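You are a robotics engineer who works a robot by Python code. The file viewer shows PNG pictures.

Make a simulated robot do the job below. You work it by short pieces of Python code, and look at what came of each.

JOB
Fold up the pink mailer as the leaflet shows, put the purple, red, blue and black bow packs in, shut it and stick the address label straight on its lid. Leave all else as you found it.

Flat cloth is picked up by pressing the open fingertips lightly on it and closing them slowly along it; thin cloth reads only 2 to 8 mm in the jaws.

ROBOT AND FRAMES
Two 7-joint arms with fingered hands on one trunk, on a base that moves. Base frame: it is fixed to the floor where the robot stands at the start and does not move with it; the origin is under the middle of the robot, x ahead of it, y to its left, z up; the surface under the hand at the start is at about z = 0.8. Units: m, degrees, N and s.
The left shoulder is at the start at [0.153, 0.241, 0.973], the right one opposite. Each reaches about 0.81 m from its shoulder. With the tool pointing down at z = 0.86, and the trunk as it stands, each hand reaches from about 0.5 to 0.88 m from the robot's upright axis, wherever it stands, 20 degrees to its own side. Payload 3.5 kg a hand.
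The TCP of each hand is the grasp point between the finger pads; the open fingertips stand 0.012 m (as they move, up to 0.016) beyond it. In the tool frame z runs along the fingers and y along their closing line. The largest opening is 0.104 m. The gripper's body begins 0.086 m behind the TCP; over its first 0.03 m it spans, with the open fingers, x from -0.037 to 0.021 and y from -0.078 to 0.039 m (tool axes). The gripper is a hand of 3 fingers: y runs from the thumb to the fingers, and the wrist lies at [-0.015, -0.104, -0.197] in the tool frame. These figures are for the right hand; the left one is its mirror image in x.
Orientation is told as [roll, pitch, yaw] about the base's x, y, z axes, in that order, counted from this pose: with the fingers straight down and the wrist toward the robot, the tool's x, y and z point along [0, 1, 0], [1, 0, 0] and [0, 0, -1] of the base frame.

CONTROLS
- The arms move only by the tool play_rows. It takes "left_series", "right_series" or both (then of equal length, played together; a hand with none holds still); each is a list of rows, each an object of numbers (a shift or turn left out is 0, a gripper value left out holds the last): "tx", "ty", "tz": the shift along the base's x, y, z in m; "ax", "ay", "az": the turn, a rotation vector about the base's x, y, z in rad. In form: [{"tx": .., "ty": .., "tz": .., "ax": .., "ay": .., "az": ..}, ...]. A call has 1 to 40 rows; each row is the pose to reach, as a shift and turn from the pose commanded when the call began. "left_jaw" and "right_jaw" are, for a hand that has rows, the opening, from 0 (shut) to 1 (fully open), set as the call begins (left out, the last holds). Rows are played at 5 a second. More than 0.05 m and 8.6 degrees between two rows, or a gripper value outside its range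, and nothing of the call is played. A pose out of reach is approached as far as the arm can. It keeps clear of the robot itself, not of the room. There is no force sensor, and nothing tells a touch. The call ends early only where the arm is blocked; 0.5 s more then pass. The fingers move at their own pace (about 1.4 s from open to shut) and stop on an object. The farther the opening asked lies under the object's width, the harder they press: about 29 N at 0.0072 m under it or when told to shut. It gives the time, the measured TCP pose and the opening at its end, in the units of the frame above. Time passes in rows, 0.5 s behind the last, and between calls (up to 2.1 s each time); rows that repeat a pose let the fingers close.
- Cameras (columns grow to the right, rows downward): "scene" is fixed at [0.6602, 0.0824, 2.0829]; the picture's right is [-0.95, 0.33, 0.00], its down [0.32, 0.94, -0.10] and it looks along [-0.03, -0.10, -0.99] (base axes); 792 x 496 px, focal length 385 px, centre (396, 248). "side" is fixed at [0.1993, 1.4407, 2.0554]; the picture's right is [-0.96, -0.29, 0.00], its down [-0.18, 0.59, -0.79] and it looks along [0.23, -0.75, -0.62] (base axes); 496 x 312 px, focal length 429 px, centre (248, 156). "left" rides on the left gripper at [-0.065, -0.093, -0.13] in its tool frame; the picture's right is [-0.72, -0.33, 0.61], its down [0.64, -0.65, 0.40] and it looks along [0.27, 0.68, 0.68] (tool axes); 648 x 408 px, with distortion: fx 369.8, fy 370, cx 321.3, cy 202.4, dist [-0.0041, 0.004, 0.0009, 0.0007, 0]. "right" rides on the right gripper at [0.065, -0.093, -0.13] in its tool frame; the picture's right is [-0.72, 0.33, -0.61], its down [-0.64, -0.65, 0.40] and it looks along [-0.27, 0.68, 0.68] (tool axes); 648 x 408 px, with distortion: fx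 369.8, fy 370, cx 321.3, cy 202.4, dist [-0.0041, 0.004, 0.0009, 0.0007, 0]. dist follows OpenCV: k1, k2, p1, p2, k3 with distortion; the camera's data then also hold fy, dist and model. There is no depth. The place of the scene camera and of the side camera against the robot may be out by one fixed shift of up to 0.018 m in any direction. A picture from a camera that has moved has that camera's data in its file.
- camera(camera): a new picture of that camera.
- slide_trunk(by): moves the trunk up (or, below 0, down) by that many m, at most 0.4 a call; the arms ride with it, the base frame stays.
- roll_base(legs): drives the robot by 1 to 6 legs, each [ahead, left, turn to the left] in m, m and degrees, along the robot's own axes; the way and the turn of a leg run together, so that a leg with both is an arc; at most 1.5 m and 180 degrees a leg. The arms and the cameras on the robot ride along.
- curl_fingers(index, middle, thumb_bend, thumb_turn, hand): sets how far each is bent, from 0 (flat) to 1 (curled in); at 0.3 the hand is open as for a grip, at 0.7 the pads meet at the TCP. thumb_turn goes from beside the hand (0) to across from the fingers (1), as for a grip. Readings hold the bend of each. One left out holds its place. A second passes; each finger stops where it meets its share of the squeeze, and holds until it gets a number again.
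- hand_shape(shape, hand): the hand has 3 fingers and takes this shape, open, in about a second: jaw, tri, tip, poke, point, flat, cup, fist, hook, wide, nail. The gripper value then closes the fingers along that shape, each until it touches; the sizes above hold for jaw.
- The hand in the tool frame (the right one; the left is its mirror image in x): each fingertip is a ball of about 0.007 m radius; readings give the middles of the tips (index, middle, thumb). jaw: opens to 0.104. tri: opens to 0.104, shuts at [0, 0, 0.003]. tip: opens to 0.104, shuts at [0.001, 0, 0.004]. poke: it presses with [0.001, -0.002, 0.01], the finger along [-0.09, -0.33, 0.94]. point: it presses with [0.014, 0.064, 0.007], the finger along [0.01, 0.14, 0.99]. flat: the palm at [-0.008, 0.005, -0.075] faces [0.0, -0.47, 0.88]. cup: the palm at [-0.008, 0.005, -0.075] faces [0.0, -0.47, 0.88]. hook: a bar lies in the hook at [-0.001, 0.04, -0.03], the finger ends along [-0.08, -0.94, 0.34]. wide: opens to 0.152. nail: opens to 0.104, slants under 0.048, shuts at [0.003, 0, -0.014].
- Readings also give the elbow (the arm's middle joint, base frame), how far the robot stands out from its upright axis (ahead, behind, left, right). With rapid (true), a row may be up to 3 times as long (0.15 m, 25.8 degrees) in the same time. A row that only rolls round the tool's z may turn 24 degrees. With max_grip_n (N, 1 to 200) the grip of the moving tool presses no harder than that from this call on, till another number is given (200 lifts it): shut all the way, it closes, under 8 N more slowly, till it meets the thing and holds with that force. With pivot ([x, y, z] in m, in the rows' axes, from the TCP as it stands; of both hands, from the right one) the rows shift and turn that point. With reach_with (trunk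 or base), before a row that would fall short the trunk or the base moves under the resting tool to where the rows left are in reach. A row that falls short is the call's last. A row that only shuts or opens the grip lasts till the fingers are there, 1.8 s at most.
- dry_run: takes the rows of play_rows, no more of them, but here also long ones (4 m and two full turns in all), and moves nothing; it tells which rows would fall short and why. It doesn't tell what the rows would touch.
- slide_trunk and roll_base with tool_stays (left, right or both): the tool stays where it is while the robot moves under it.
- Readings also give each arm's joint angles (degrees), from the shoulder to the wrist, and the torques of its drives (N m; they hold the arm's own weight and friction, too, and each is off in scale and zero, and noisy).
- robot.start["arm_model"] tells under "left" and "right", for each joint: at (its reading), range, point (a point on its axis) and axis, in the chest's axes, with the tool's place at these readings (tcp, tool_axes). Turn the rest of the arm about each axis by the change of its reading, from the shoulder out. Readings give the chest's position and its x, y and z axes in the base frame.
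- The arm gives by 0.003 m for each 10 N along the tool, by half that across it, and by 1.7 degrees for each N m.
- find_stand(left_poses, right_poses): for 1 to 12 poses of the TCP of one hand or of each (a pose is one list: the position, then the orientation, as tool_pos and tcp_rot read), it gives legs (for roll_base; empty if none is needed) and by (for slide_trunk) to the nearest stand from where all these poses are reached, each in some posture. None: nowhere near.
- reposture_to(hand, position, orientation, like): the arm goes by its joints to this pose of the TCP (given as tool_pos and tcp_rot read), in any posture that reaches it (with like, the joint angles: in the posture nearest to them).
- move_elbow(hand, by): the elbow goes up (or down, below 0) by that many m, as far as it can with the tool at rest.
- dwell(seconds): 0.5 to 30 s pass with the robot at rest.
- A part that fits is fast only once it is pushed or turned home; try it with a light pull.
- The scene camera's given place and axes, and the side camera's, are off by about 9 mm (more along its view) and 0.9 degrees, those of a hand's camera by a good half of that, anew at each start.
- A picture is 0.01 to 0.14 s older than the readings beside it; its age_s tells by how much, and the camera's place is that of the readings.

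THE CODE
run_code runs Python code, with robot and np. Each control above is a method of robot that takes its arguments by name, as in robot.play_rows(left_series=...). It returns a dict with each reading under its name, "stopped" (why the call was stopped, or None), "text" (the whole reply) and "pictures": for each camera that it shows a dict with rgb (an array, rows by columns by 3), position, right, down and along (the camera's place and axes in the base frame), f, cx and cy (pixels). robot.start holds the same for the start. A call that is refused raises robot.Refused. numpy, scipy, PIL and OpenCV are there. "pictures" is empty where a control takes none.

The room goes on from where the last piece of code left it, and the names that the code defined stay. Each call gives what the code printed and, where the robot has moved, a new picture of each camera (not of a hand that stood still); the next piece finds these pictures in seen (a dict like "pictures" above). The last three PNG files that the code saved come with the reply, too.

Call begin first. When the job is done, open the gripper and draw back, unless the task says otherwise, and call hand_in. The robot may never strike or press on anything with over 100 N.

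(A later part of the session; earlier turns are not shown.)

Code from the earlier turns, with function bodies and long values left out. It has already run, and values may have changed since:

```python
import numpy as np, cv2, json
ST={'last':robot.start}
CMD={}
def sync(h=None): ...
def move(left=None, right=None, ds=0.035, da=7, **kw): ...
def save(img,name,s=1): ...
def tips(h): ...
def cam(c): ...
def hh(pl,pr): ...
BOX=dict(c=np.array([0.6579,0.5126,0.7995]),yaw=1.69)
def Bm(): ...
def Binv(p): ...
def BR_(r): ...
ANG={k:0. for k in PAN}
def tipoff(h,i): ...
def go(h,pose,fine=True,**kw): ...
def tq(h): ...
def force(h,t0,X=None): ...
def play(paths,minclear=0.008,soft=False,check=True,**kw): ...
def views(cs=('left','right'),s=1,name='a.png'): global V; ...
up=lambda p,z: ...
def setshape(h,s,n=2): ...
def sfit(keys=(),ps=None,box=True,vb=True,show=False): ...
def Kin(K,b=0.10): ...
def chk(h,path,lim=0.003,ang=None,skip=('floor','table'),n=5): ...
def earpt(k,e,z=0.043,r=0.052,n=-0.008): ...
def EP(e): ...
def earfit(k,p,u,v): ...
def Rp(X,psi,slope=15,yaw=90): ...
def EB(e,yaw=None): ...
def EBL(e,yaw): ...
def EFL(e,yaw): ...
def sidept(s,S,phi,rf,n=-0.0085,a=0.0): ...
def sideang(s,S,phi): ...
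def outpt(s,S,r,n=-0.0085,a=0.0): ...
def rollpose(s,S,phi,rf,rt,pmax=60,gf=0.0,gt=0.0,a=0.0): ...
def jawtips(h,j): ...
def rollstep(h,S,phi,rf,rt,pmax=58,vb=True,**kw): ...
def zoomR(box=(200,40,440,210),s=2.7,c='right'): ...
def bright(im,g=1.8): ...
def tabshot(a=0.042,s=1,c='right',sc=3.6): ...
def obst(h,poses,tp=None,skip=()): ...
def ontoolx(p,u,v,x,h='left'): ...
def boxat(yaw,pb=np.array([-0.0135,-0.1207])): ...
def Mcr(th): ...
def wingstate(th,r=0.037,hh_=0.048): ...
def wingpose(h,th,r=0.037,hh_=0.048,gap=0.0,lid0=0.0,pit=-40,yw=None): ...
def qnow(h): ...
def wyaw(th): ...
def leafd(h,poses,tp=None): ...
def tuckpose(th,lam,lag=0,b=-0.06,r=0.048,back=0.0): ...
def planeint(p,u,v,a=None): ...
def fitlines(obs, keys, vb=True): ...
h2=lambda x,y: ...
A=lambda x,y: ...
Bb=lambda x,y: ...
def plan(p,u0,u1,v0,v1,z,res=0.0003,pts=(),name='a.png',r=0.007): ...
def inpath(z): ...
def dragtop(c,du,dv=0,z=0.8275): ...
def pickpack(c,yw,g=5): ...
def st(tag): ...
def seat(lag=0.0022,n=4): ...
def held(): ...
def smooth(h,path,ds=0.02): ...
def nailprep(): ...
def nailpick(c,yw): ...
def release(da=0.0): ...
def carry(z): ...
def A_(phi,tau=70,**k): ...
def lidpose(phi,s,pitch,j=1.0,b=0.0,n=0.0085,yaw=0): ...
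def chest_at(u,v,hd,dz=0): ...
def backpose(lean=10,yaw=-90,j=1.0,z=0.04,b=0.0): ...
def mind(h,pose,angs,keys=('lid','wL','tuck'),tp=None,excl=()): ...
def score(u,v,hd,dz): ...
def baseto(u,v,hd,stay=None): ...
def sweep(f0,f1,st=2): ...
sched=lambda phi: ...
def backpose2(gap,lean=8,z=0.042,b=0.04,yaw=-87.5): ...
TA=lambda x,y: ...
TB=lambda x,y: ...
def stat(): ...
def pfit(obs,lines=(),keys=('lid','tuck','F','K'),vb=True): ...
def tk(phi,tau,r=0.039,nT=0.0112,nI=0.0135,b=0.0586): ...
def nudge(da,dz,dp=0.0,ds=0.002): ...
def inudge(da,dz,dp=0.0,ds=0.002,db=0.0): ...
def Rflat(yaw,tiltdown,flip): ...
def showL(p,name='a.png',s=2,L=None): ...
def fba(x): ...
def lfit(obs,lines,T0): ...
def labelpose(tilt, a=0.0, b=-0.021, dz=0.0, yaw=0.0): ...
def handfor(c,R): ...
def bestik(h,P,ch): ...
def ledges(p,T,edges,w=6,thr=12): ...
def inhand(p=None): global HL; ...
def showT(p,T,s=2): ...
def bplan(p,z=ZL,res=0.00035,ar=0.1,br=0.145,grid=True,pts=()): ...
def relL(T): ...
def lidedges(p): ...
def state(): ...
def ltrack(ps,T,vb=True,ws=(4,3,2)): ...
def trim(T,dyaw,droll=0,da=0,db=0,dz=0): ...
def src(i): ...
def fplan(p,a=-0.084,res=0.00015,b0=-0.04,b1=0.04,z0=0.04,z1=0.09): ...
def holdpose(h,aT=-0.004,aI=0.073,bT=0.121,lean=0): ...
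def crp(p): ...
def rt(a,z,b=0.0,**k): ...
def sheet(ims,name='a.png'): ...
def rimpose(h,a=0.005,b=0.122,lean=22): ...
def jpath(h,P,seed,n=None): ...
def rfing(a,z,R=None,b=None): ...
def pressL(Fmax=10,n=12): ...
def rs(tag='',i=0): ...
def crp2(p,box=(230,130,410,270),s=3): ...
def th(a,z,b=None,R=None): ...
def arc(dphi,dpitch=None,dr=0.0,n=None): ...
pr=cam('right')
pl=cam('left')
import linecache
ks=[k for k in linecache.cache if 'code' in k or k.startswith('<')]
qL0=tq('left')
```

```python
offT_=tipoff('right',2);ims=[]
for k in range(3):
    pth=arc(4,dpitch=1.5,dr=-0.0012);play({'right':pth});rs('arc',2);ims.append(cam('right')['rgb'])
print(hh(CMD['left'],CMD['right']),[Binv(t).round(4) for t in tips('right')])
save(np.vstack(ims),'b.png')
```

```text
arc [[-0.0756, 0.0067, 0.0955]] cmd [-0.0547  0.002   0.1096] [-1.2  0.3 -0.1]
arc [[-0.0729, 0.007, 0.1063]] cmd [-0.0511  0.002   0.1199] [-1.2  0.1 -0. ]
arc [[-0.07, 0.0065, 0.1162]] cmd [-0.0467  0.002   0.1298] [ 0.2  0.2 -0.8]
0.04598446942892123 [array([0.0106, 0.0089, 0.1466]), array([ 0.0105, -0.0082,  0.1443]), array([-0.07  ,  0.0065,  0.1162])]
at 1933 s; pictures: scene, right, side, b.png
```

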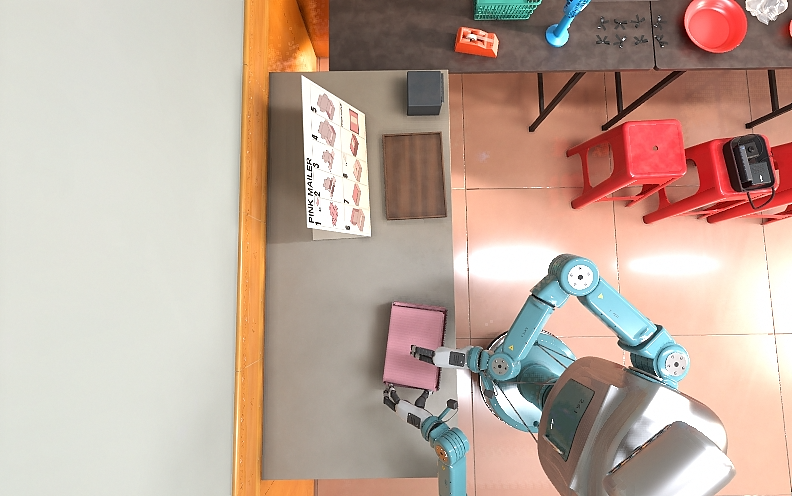

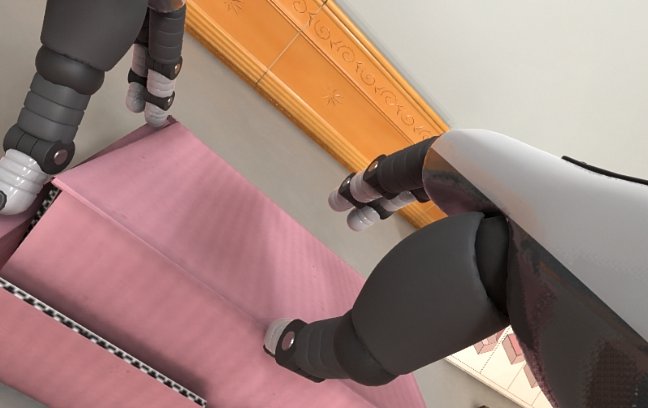

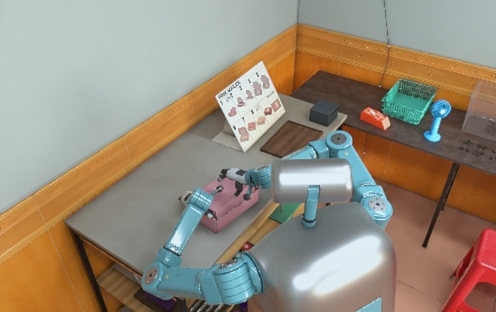

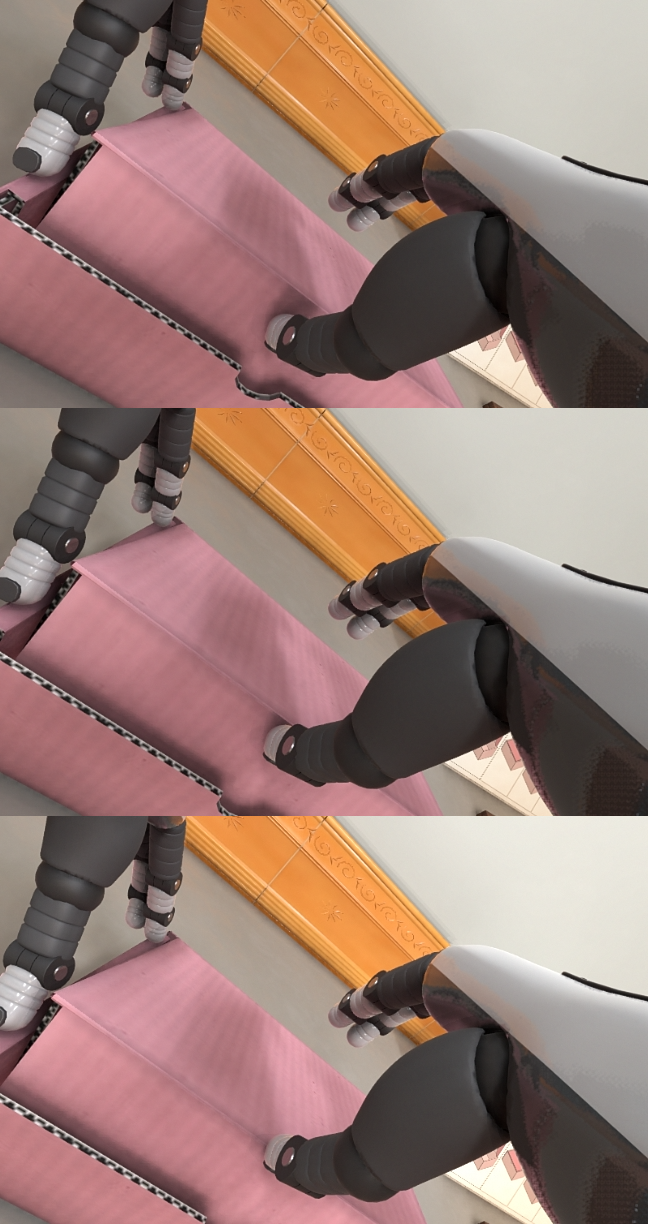

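```python
move(right=(CMD['right'][0]+Bm()@[-0.02,0,0.025],None),ds=0.008);sync('right')
setshape('right','jaw');print(ST['last']['right_fingertips'])
Rt=BR_([0,-10,0]);bR=0.0
for P in (th(-0.092,0.12),th(-0.088,0.086),th(-0.066,0.09)): print(round(hh(CMD['left'],P),3),[Binv(P[0]+P[1]@t).round(3).tolist() for t in np.array(ST['last']['right_fingertips'])[:2]])
print(chk('right',[th(-0.092,0.12),th(-0.088,0.086),th(-0.066,0.09)]))
sfit(['lid'],box=False);views()
```

```text
right jaw [0.3, 0.3, 0.33, 0.97] [[0.0061, 0.0578, 0.0029], [-0.0111, 0.0585, 0.0041], [0.0005, -0.0598, 0.0019]]
[[0.0061, 0.0578, 0.0029], [-0.0111, 0.0585, 0.0041], [0.0005, -0.0598, 0.0019]]
0.025 [[0.024, 0.006, 0.139], [0.025, -0.012, 0.138]]
0.017 [[0.028, 0.006, 0.105], [0.029, -0.012, 0.104]]
0.0 [[0.05, 0.006, 0.109], [0.051, -0.012, 0.108]]
right contacts {(2, 'tuck-thb'): -9.0, (2, 'lid-thb'): -8.0} | every row is in reach
True
fit [0.5441 0.4658 0.8015] -7.1 {'lid': np.float64(87.2)}
at 1937 s; pictures: scene, right, side, a.png
```

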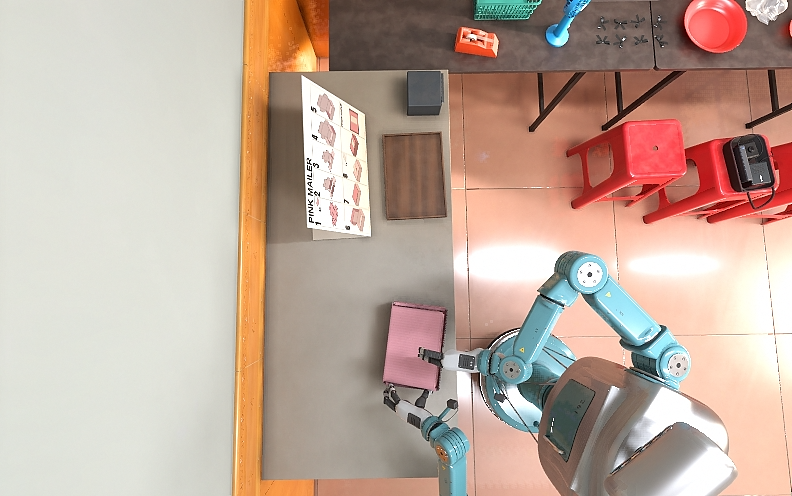

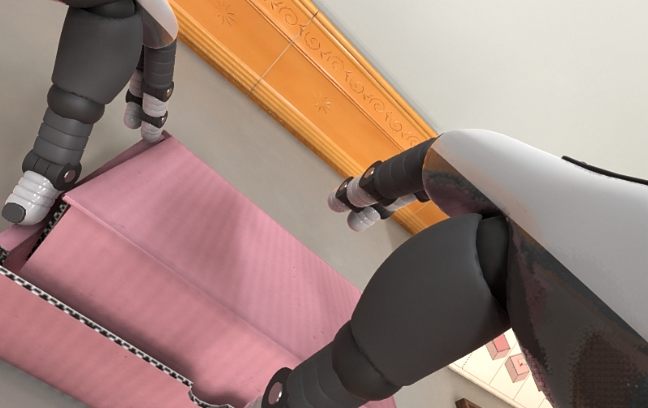

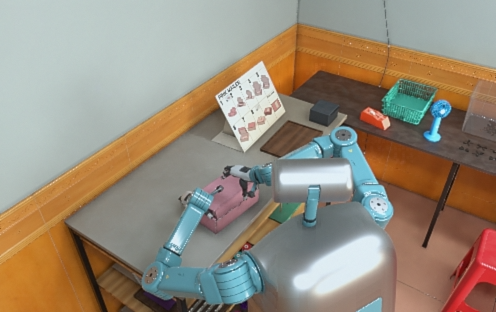

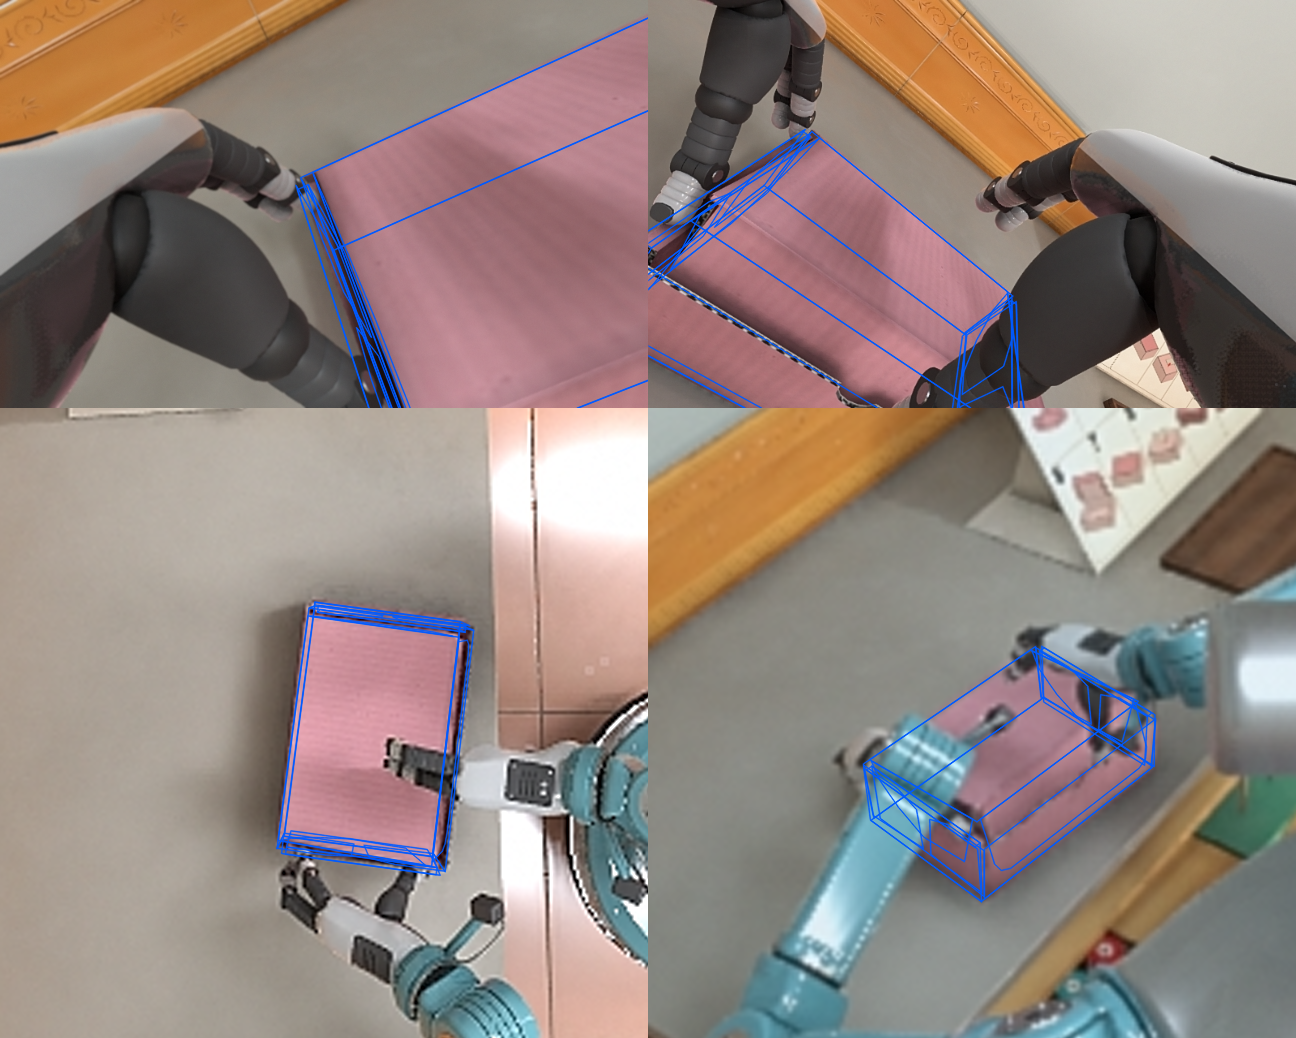

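```python
ANG['lid']=180-85.5-14
for pt,yw,b_ in ((-10,0,-0.025),(-15,0,-0.02),(-15,10,0),(-15,15,0),(-12,10,-0.01),(-15,-10,0)):
    Rt=BR_([0,pt,yw]);bR=b_
    print(pt,yw,b_,[round(hh(CMD['left'],P),3) for P in (th(-0.088,0.086),th(-0.062,0.088),th(-0.058,0.12))])
```

```text
-10 0 -0.025 [np.float64(0.034), np.float64(0.019), np.float64(0.022)]
-15 0 -0.02 [np.float64(0.038), np.float64(0.02), np.float64(0.021)]
-15 10 0 [np.float64(0.042), np.float64(0.021), np.float64(0.021)]
-15 15 0 [np.float64(0.049), np.float64(0.029), np.float64(0.029)]
-12 10 -0.01 [np.float64(0.042), np.float64(0.024), np.float64(0.025)]
-15 -10 0 [np.float64(0.011), np.float64(-0.01), np.float64(-0.009)]
at 1937 s; pictures: none, as the robot has not moved
```

```python
Rt=BR_([0,-14,11]);bR=-0.003
go('right',[th(-0.092,0.115),th(-0.089,0.088)],ds=0.008);sync('right');qR0=tq('right');ims=[]
for k in range(12):
    move(right=(CMD['right'][0]+Bm()@[0.002,0,0],None));F=rs('back',2)
    if k%3==2: ims.append(cam('right')['rgb'])
    if F[0]<-3.0: break
ims.append(cam('right')['rgb'])
save(np.vstack(ims[-3:]),'b.png');print([Binv(t).round(4) for t in tips('right')])
```

```text
back [[-0.0866, -0.0028, 0.0887]] cmd [-0.0312  0.0081  0.1057] [-1.  -0.2  1.1]
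back [[-0.087, -0.0017, 0.0885]] cmd [-0.0292  0.0081  0.1057] [-1.8 -0.9  2.2]
back [[-0.0841, -0.0015, 0.0888]] cmd [-0.0272  0.0081  0.1057] [-1.1 -0.6  1.4]
back [[-0.082, -0.0011, 0.0884]] cmd [-0.0252  0.0081  0.1057] [-1.5 -1.   2. ]
back [[-0.0795, -0.0018, 0.0891]] cmd [-0.0232  0.0081  0.1057] [-1.1 -0.4  0.8]
back [[-0.0794, -0.0028, 0.0877]] cmd [-0.0212  0.0081  0.1057] [-1.2 -0.4  0.7]
back [[-0.0777, -0.0009, 0.0905]] cmd [-0.0192  0.0081  0.1057] [-1.3 -0.2 -0.4]
back [[-0.0745, -0.0032, 0.0898]] cmd [-0.0172  0.0081  0.1057] [-2.4 -0.4  0.9]
back [[-0.0735, -0.0039, 0.0895]] cmd [-0.0152  0.0081  0.1057] [-2.4 -1.4 -0.8]
back [[-0.0672, -0.0034, 0.0914]] cmd [-0.0132  0.0081  0.1057] [-3.9 -2.3  1.9]
[array([0.0424, 0.0236, 0.1175]), array([0.0466, 0.0069, 0.1165]), array([-0.0672, -0.0034,  0.0914])]
at 1946 s; pictures: scene, right, side, b.png
```

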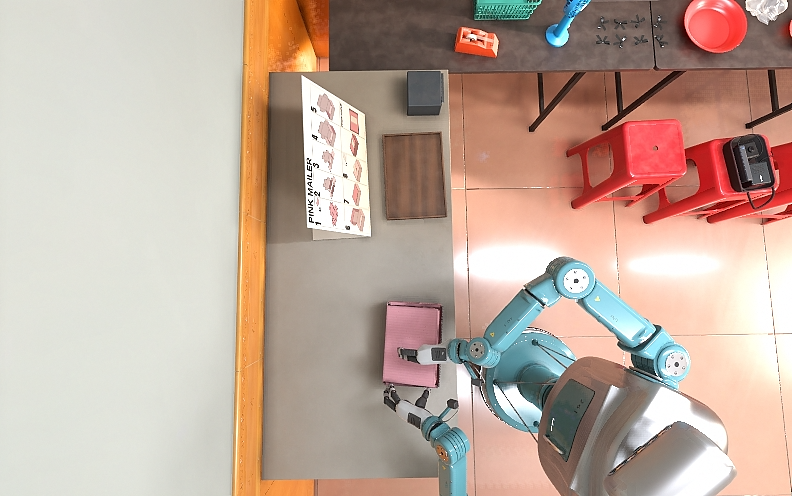

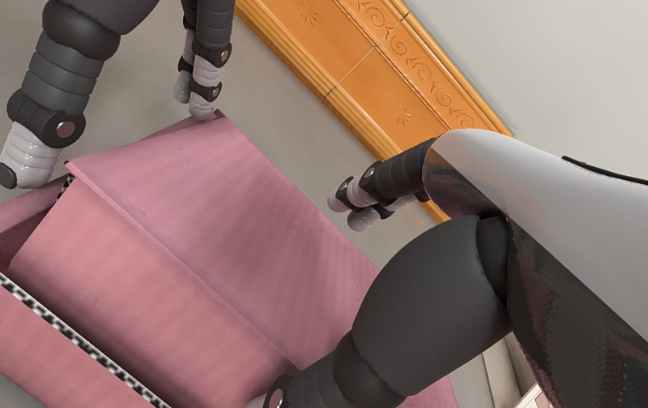

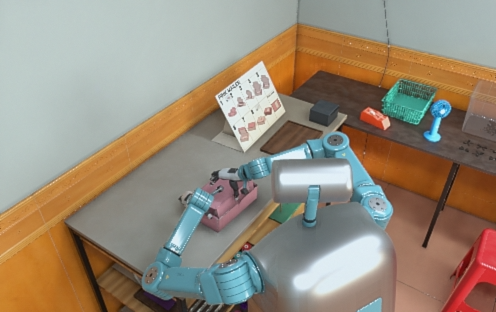

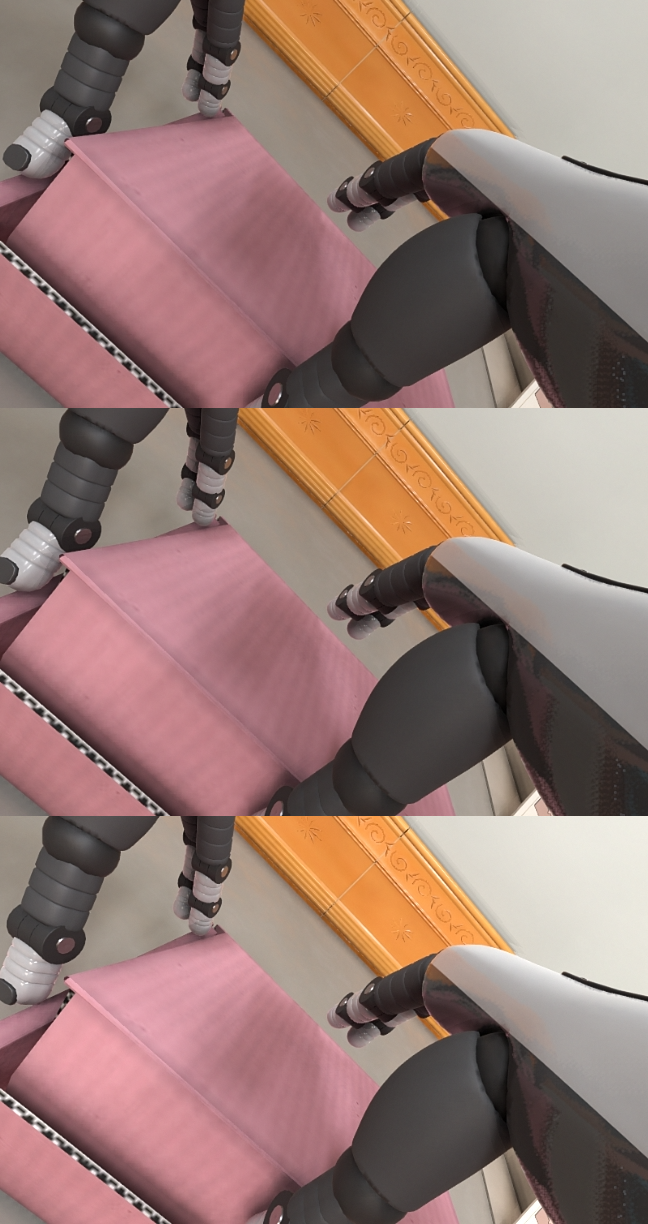

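```python
print([Binv(t).round(4) for t in tips('left')],force('left',qL0,tips('left')[[0,2]].mean(0)).round(1))
offT_=tipoff('right',2);ims=[]
for k in range(3):
    pth=arc(3,dpitch=2,dr=0.0005);play({'right':pth});rs('arc',2);ims.append(cam('right')['rgb'])
print(hh(CMD['left'],CMD['right']),[Binv(t).round(4) for t in tips('right')])
save(np.vstack(ims),'b.png')
```

```text
[array([0.061 , 0.1233, 0.079 ]), array([0.0657, 0.1401, 0.0739]), array([-0.0516,  0.1229,  0.0762])] [ 4.7  2.7 13.6]
arc [[-0.0652, -0.0031, 0.0985]] cmd [-0.012   0.0081  0.1118] [-2.4 -1.5  0.5]
arc [[-0.0647, -0.002, 0.107]] cmd [-0.0104  0.0081  0.118 ] [-2.9 -1.4 -0.2]
arc [[-0.0636, -0.0023, 0.113]] cmd [-0.0085  0.0081  0.124 ] [-1.3 -0.2 -1. ]
0.02038278232604444 [array([0.0462, 0.0249, 0.1284]), array([0.0504, 0.0082, 0.1269]), array([-0.0636, -0.0023,  0.113 ])]
at 1951 s; pictures: scene, right, side, b.png
```

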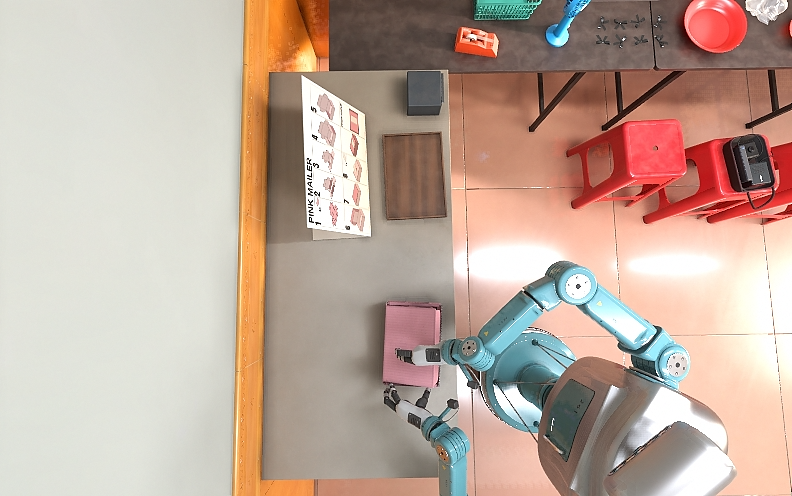

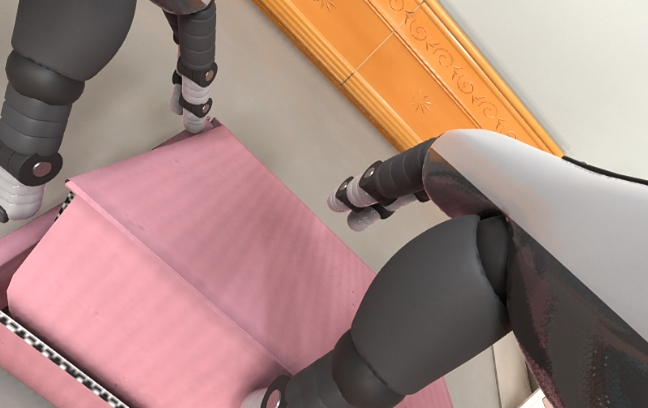

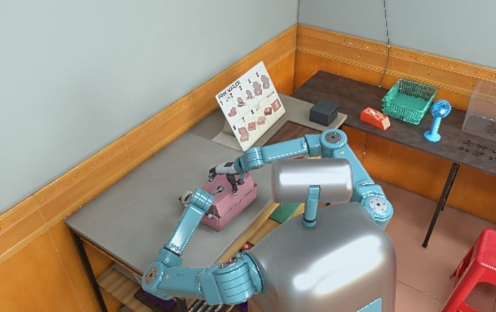

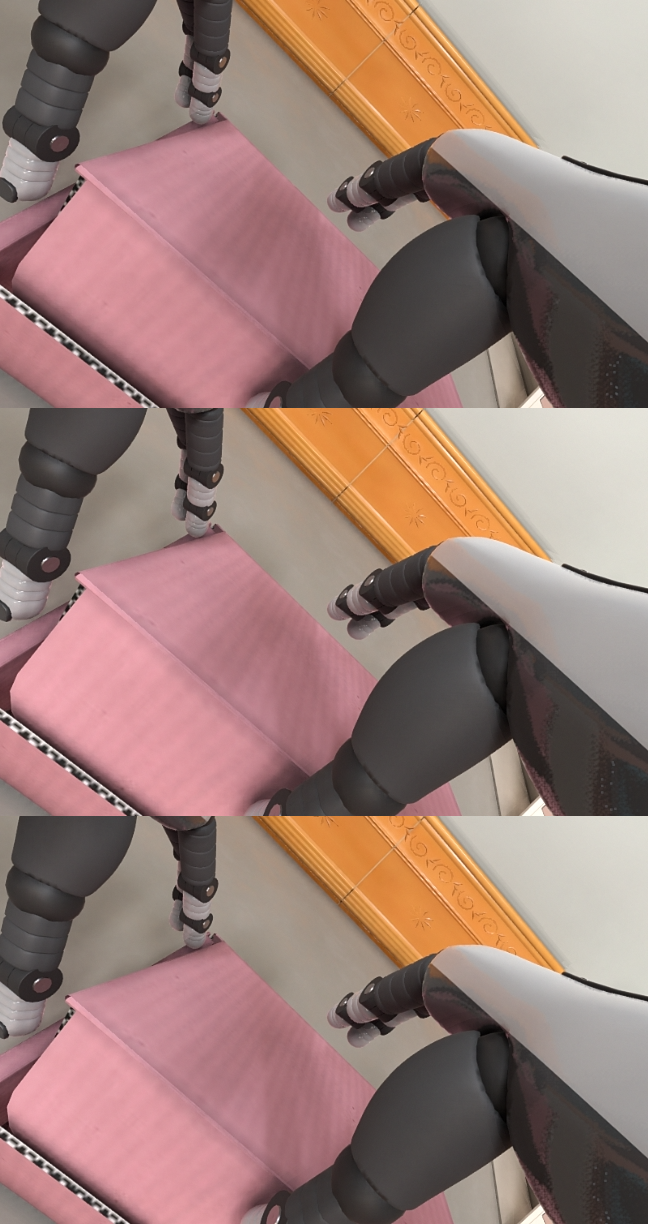

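```python
ims=[]
for k in range(3):
    pth=arc(3,dpitch=2,dr=-0.0008);play({'right':pth});rs('arc',2);ims.append(cam('right')['rgb'])
print(hh(CMD['left'],CMD['right']),[Binv(t).round(4) for t in tips('right')])
save(np.vstack(ims),'b.png');save(cam('left')['rgb'],'c.png')
```

```text
arc [[-0.0608, -0.0021, 0.1218]] cmd [-0.005   0.0081  0.1296] [-1.6 -0.8 -0.1]
arc [[-0.0557, -0.0028, 0.1294]] cmd [-0.0012  0.0081  0.1349] [-2.2 -1.  -0.4]
arc [[-0.0518, -0.0015, 0.1374]] cmd [0.0028 0.0081 0.14  ] [-0.6 -0.3 -1.8]
0.024439263003333222 [array([0.0591, 0.0254, 0.1404]), array([0.0631, 0.0087, 0.1385]), array([-0.0518, -0.0015,  0.1374])]
at 1957 s; pictures: scene, right, side, b.png, c.png
```

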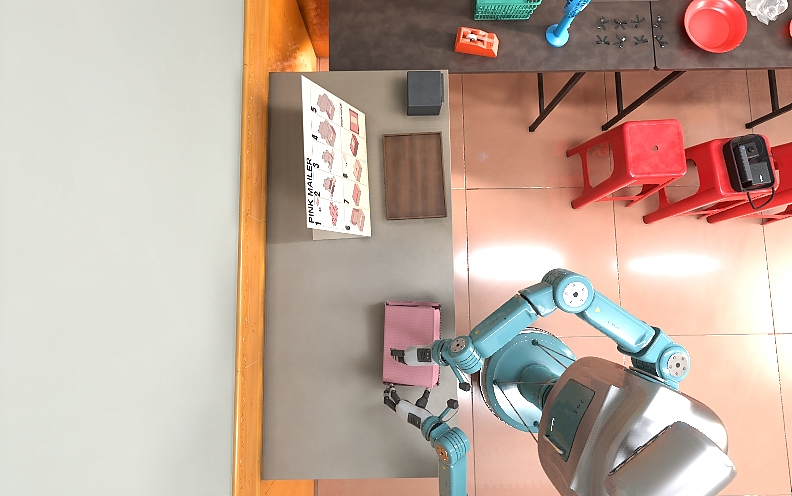

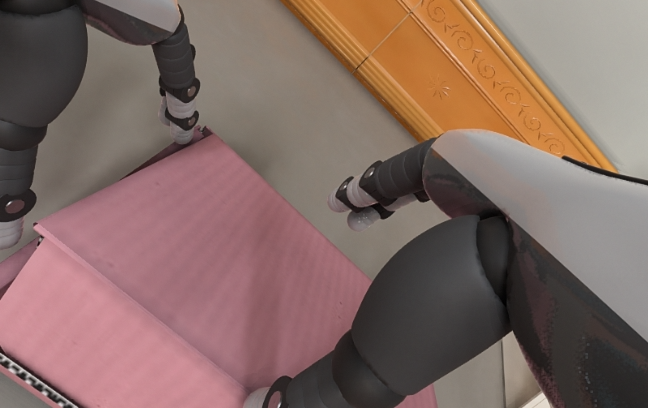

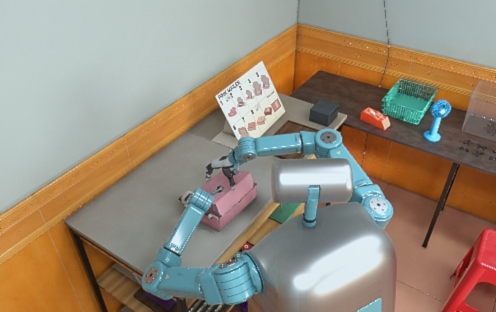

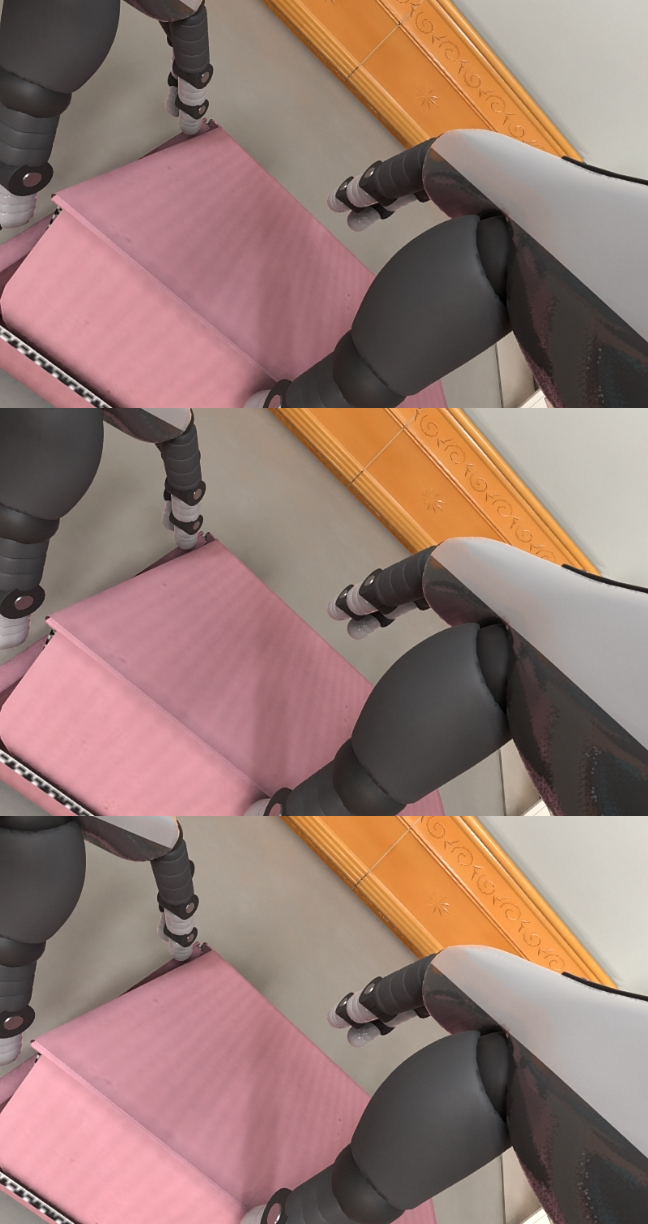

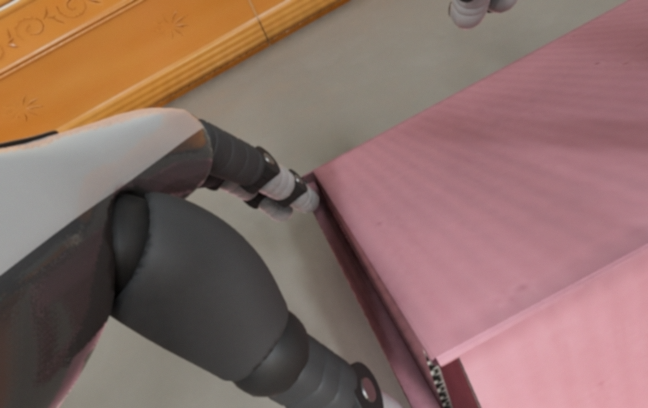

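```python
ANG.update(lid=180-85.5-25,tuck=85);BOX['yaw']=-2.5;BOX['c']=BOX['c']+Bm()@[0.008,-0.003,0]
sfit(['lid','tuck']);views()
```

```text
fit [0.5584 0.455  0.8015] -1.54 {'lid': np.float64(69.2), 'tuck': np.float64(85.4)}
at 1961 s; pictures: a.png
```

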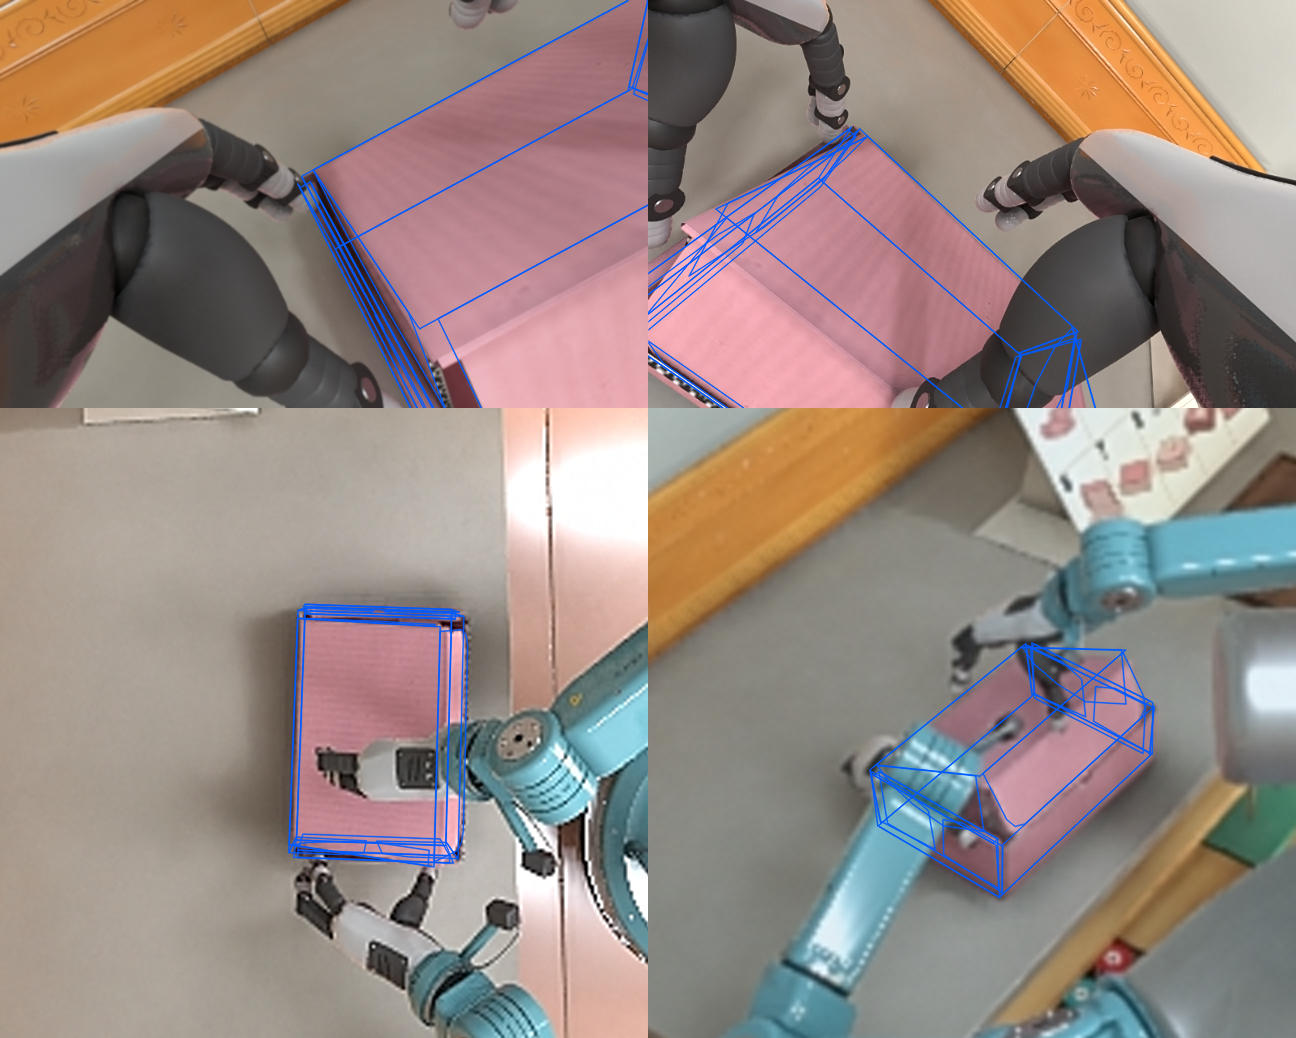

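```python
move(right=(CMD['right'][0]+Bm()@[-0.035,0,0.0],None),ds=0.006);sync('right')
move(left=up(CMD['left'],0.022),ds=0.005);sync('left')
ANG.update(lid=180-85.5-22,tuck=85)
sfit([]);views();pr=cam('right');pl=cam('left');save(np.hstack([bplan(pr,z=0.074),bplan(pl,z=0.074)]),'c.png')
```

```text
fit [0.558  0.4553 0.8015] -1.42 {}
at 1966 s; pictures: scene, right, left, side, a.png, c.png
```

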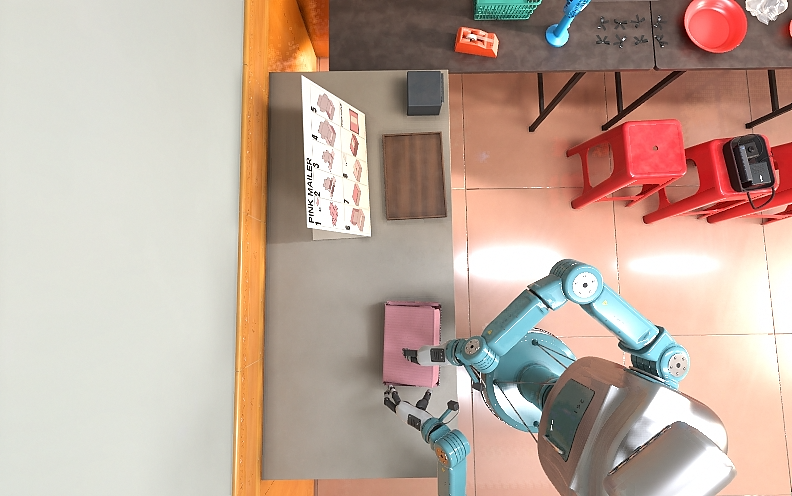

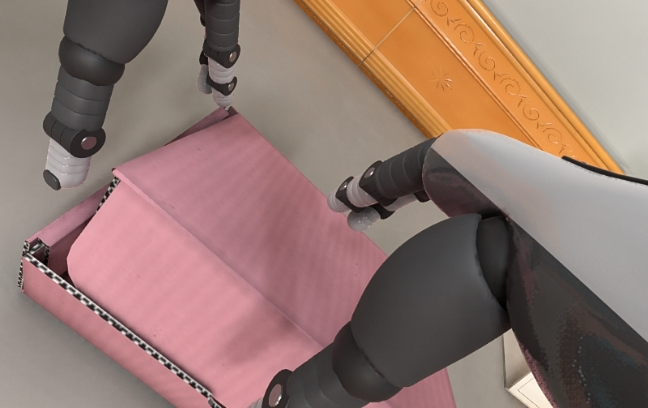

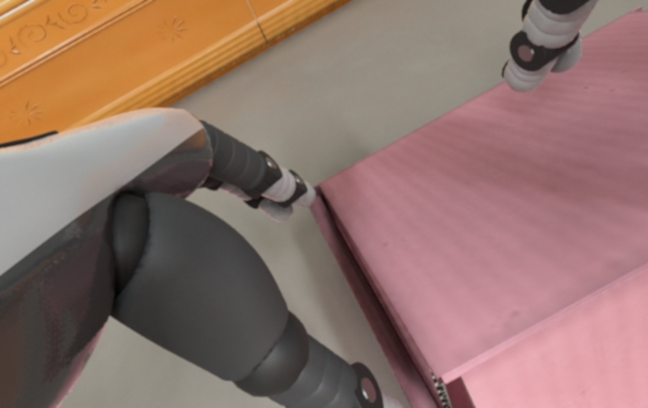

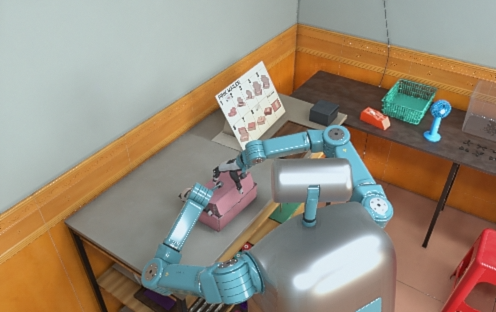

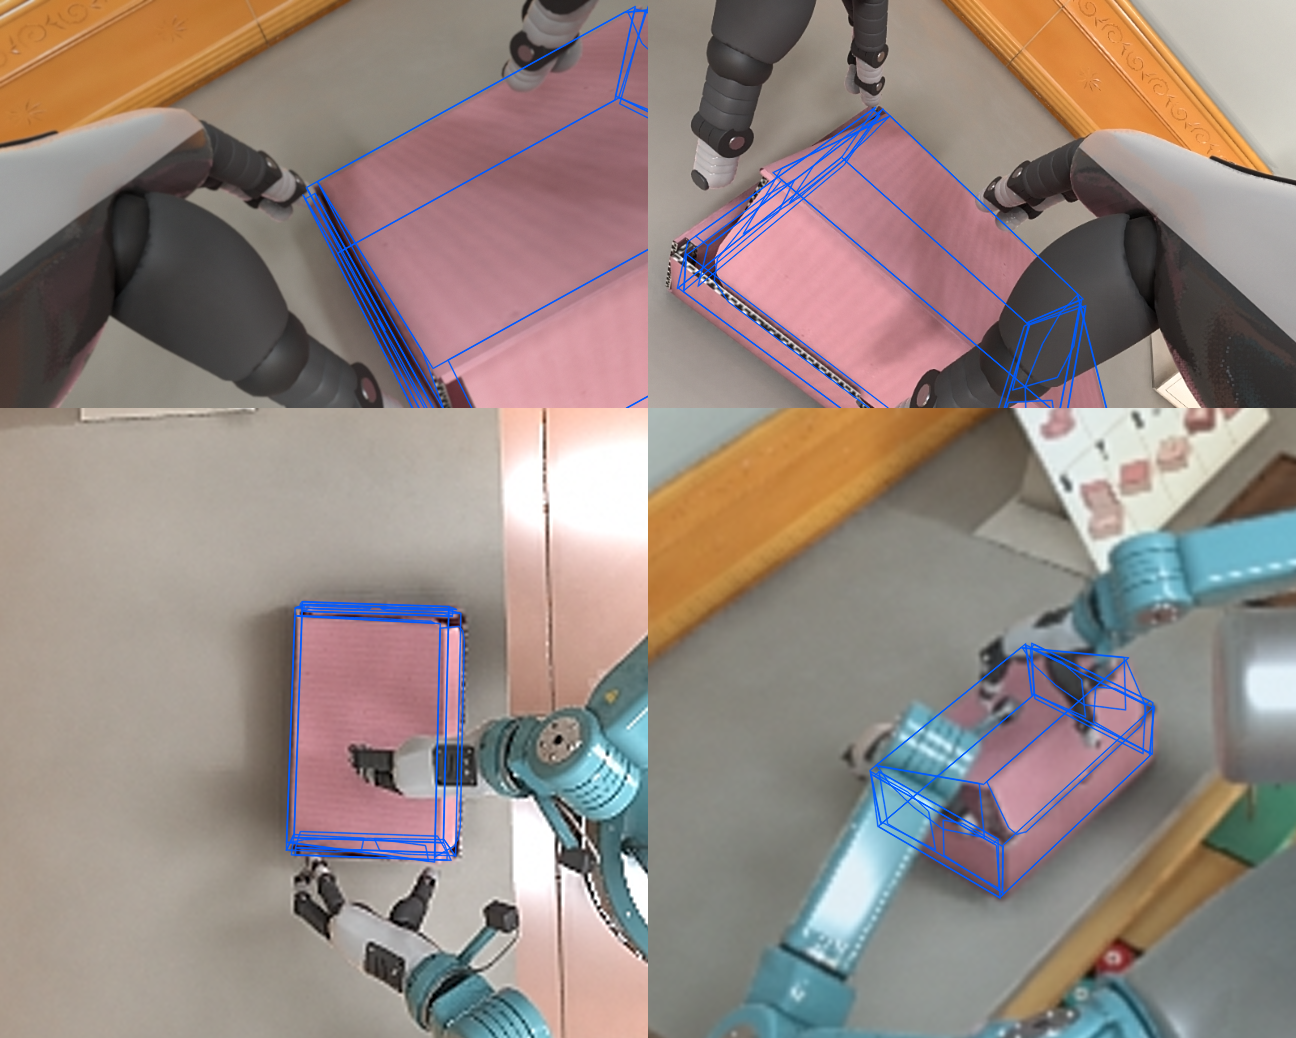

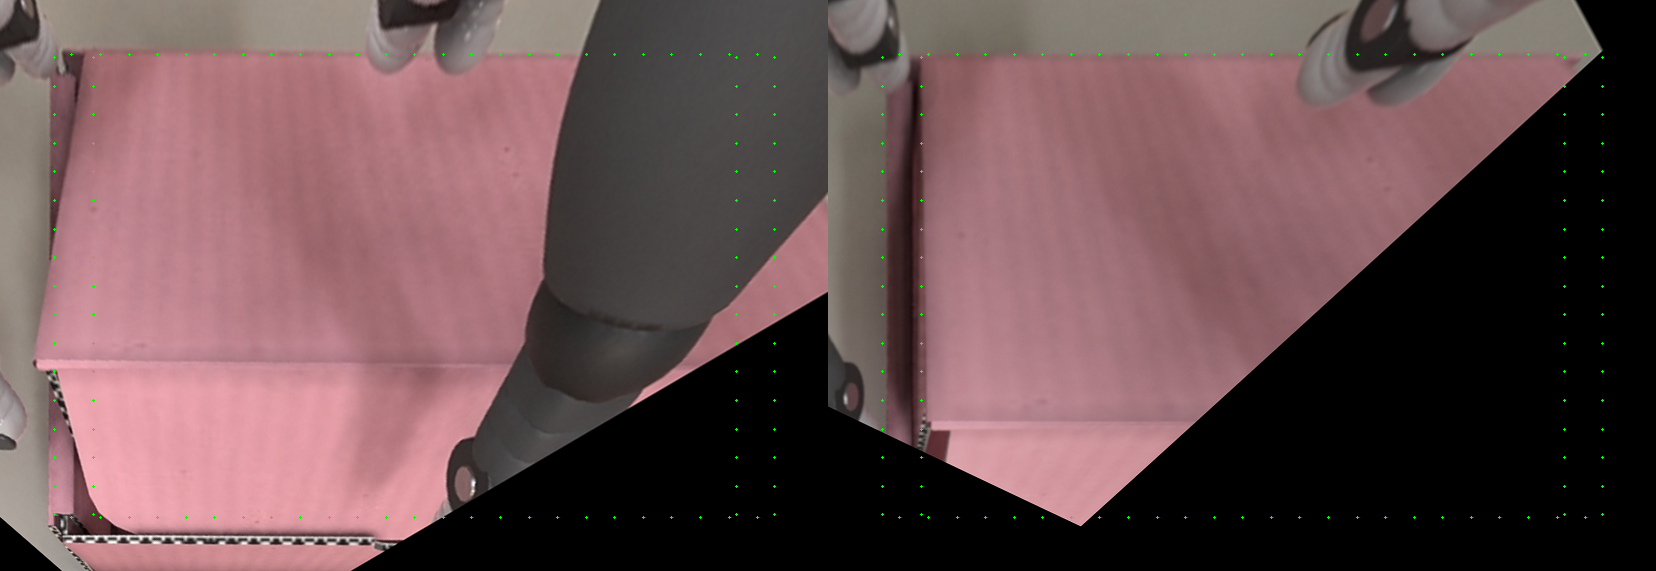

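```python
BOX['c']=BOX['c']+Bm()@[-0.003,0.0003,0]
go('left',[rimpose(0.097,b=0.1205,lean=20),rimpose(0.087,b=0.1205,lean=20)],ds=0.006);sync('left');qL0=tq('left');pressL(12)
Rt=BR_([0,-20,14]);bR=0.005
print([round(hh(CMD['left'],P),3) for P in (th(-0.09,0.1),th(-0.062,0.098),th(-0.058,0.12))],[Binv(th(-0.07,0.098)[0]+Rt@t).round(3).tolist() for t in np.array(ST['last']['right_fingertips'])[:2]])
go('right',[th(-0.095,0.12),th(-0.089,0.099)],ds=0.008);sync('right');qR0=tq('right');ims=[]
for k in range(9):
    move(right=(CMD['right'][0]+Bm()@[0.002,0,0],None));F=rs('back',2)
    if k%3==2: ims.append(cam('right')['rgb'])
    if F[0]<-2.3: break
ims.append(cam('right')['rgb'])
save(np.vstack(ims[-3:]),'b.png');print([Binv(t).round(4) for t in tips('right')])
```

```text
9 [[0.0647, 0.1207, 0.0799], [0.0632, 0.1368, 0.0741], [-0.053, 0.1204, 0.0834]] [-8.8  3.4 14.8]
[np.float64(0.046), np.float64(0.033), np.float64(0.031)] [[0.036, 0.038, 0.138], [0.041, 0.021, 0.137]]
back [[-0.0884, 0.0049, 0.0994]] cmd [-0.0339  0.0178  0.1206] [-2.  -0.5  1.4]
back [[-0.0869, 0.0051, 0.0991]] cmd [-0.0319  0.0178  0.1206] [ 0.2  0.1 -1.2]
back [[-0.0848, 0.0058, 0.0988]] cmd [-0.0299  0.0178  0.1206] [-0.9 -0.4  0.4]
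back [[-0.0827, 0.0056, 0.0988]] cmd [-0.0279  0.0178  0.1206] [-1.2 -0.1  0.5]
back [[-0.0816, 0.0042, 0.099]] cmd [-0.0259  0.0178  0.1206] [ 0.2  0.4 -1. ]
back [[-0.0802, 0.0051, 0.0991]] cmd [-0.0239  0.0178  0.1206] [-0.8  0.3 -0.5]
back [[-0.0781, 0.0048, 0.0991]] cmd [-0.0219  0.0178  0.1206] [-0.8  0.3 -1.8]
back [[-0.0754, 0.0052, 0.0994]] cmd [-0.0199  0.0178  0.1206] [-2.3  0.  -0.4]
[array([0.0321, 0.0373, 0.1386]), array([0.0373, 0.0209, 0.1377]), array([-0.0754,  0.0052,  0.0994])]
at 1982 s; pictures: scene, right, left, side, b.png
```

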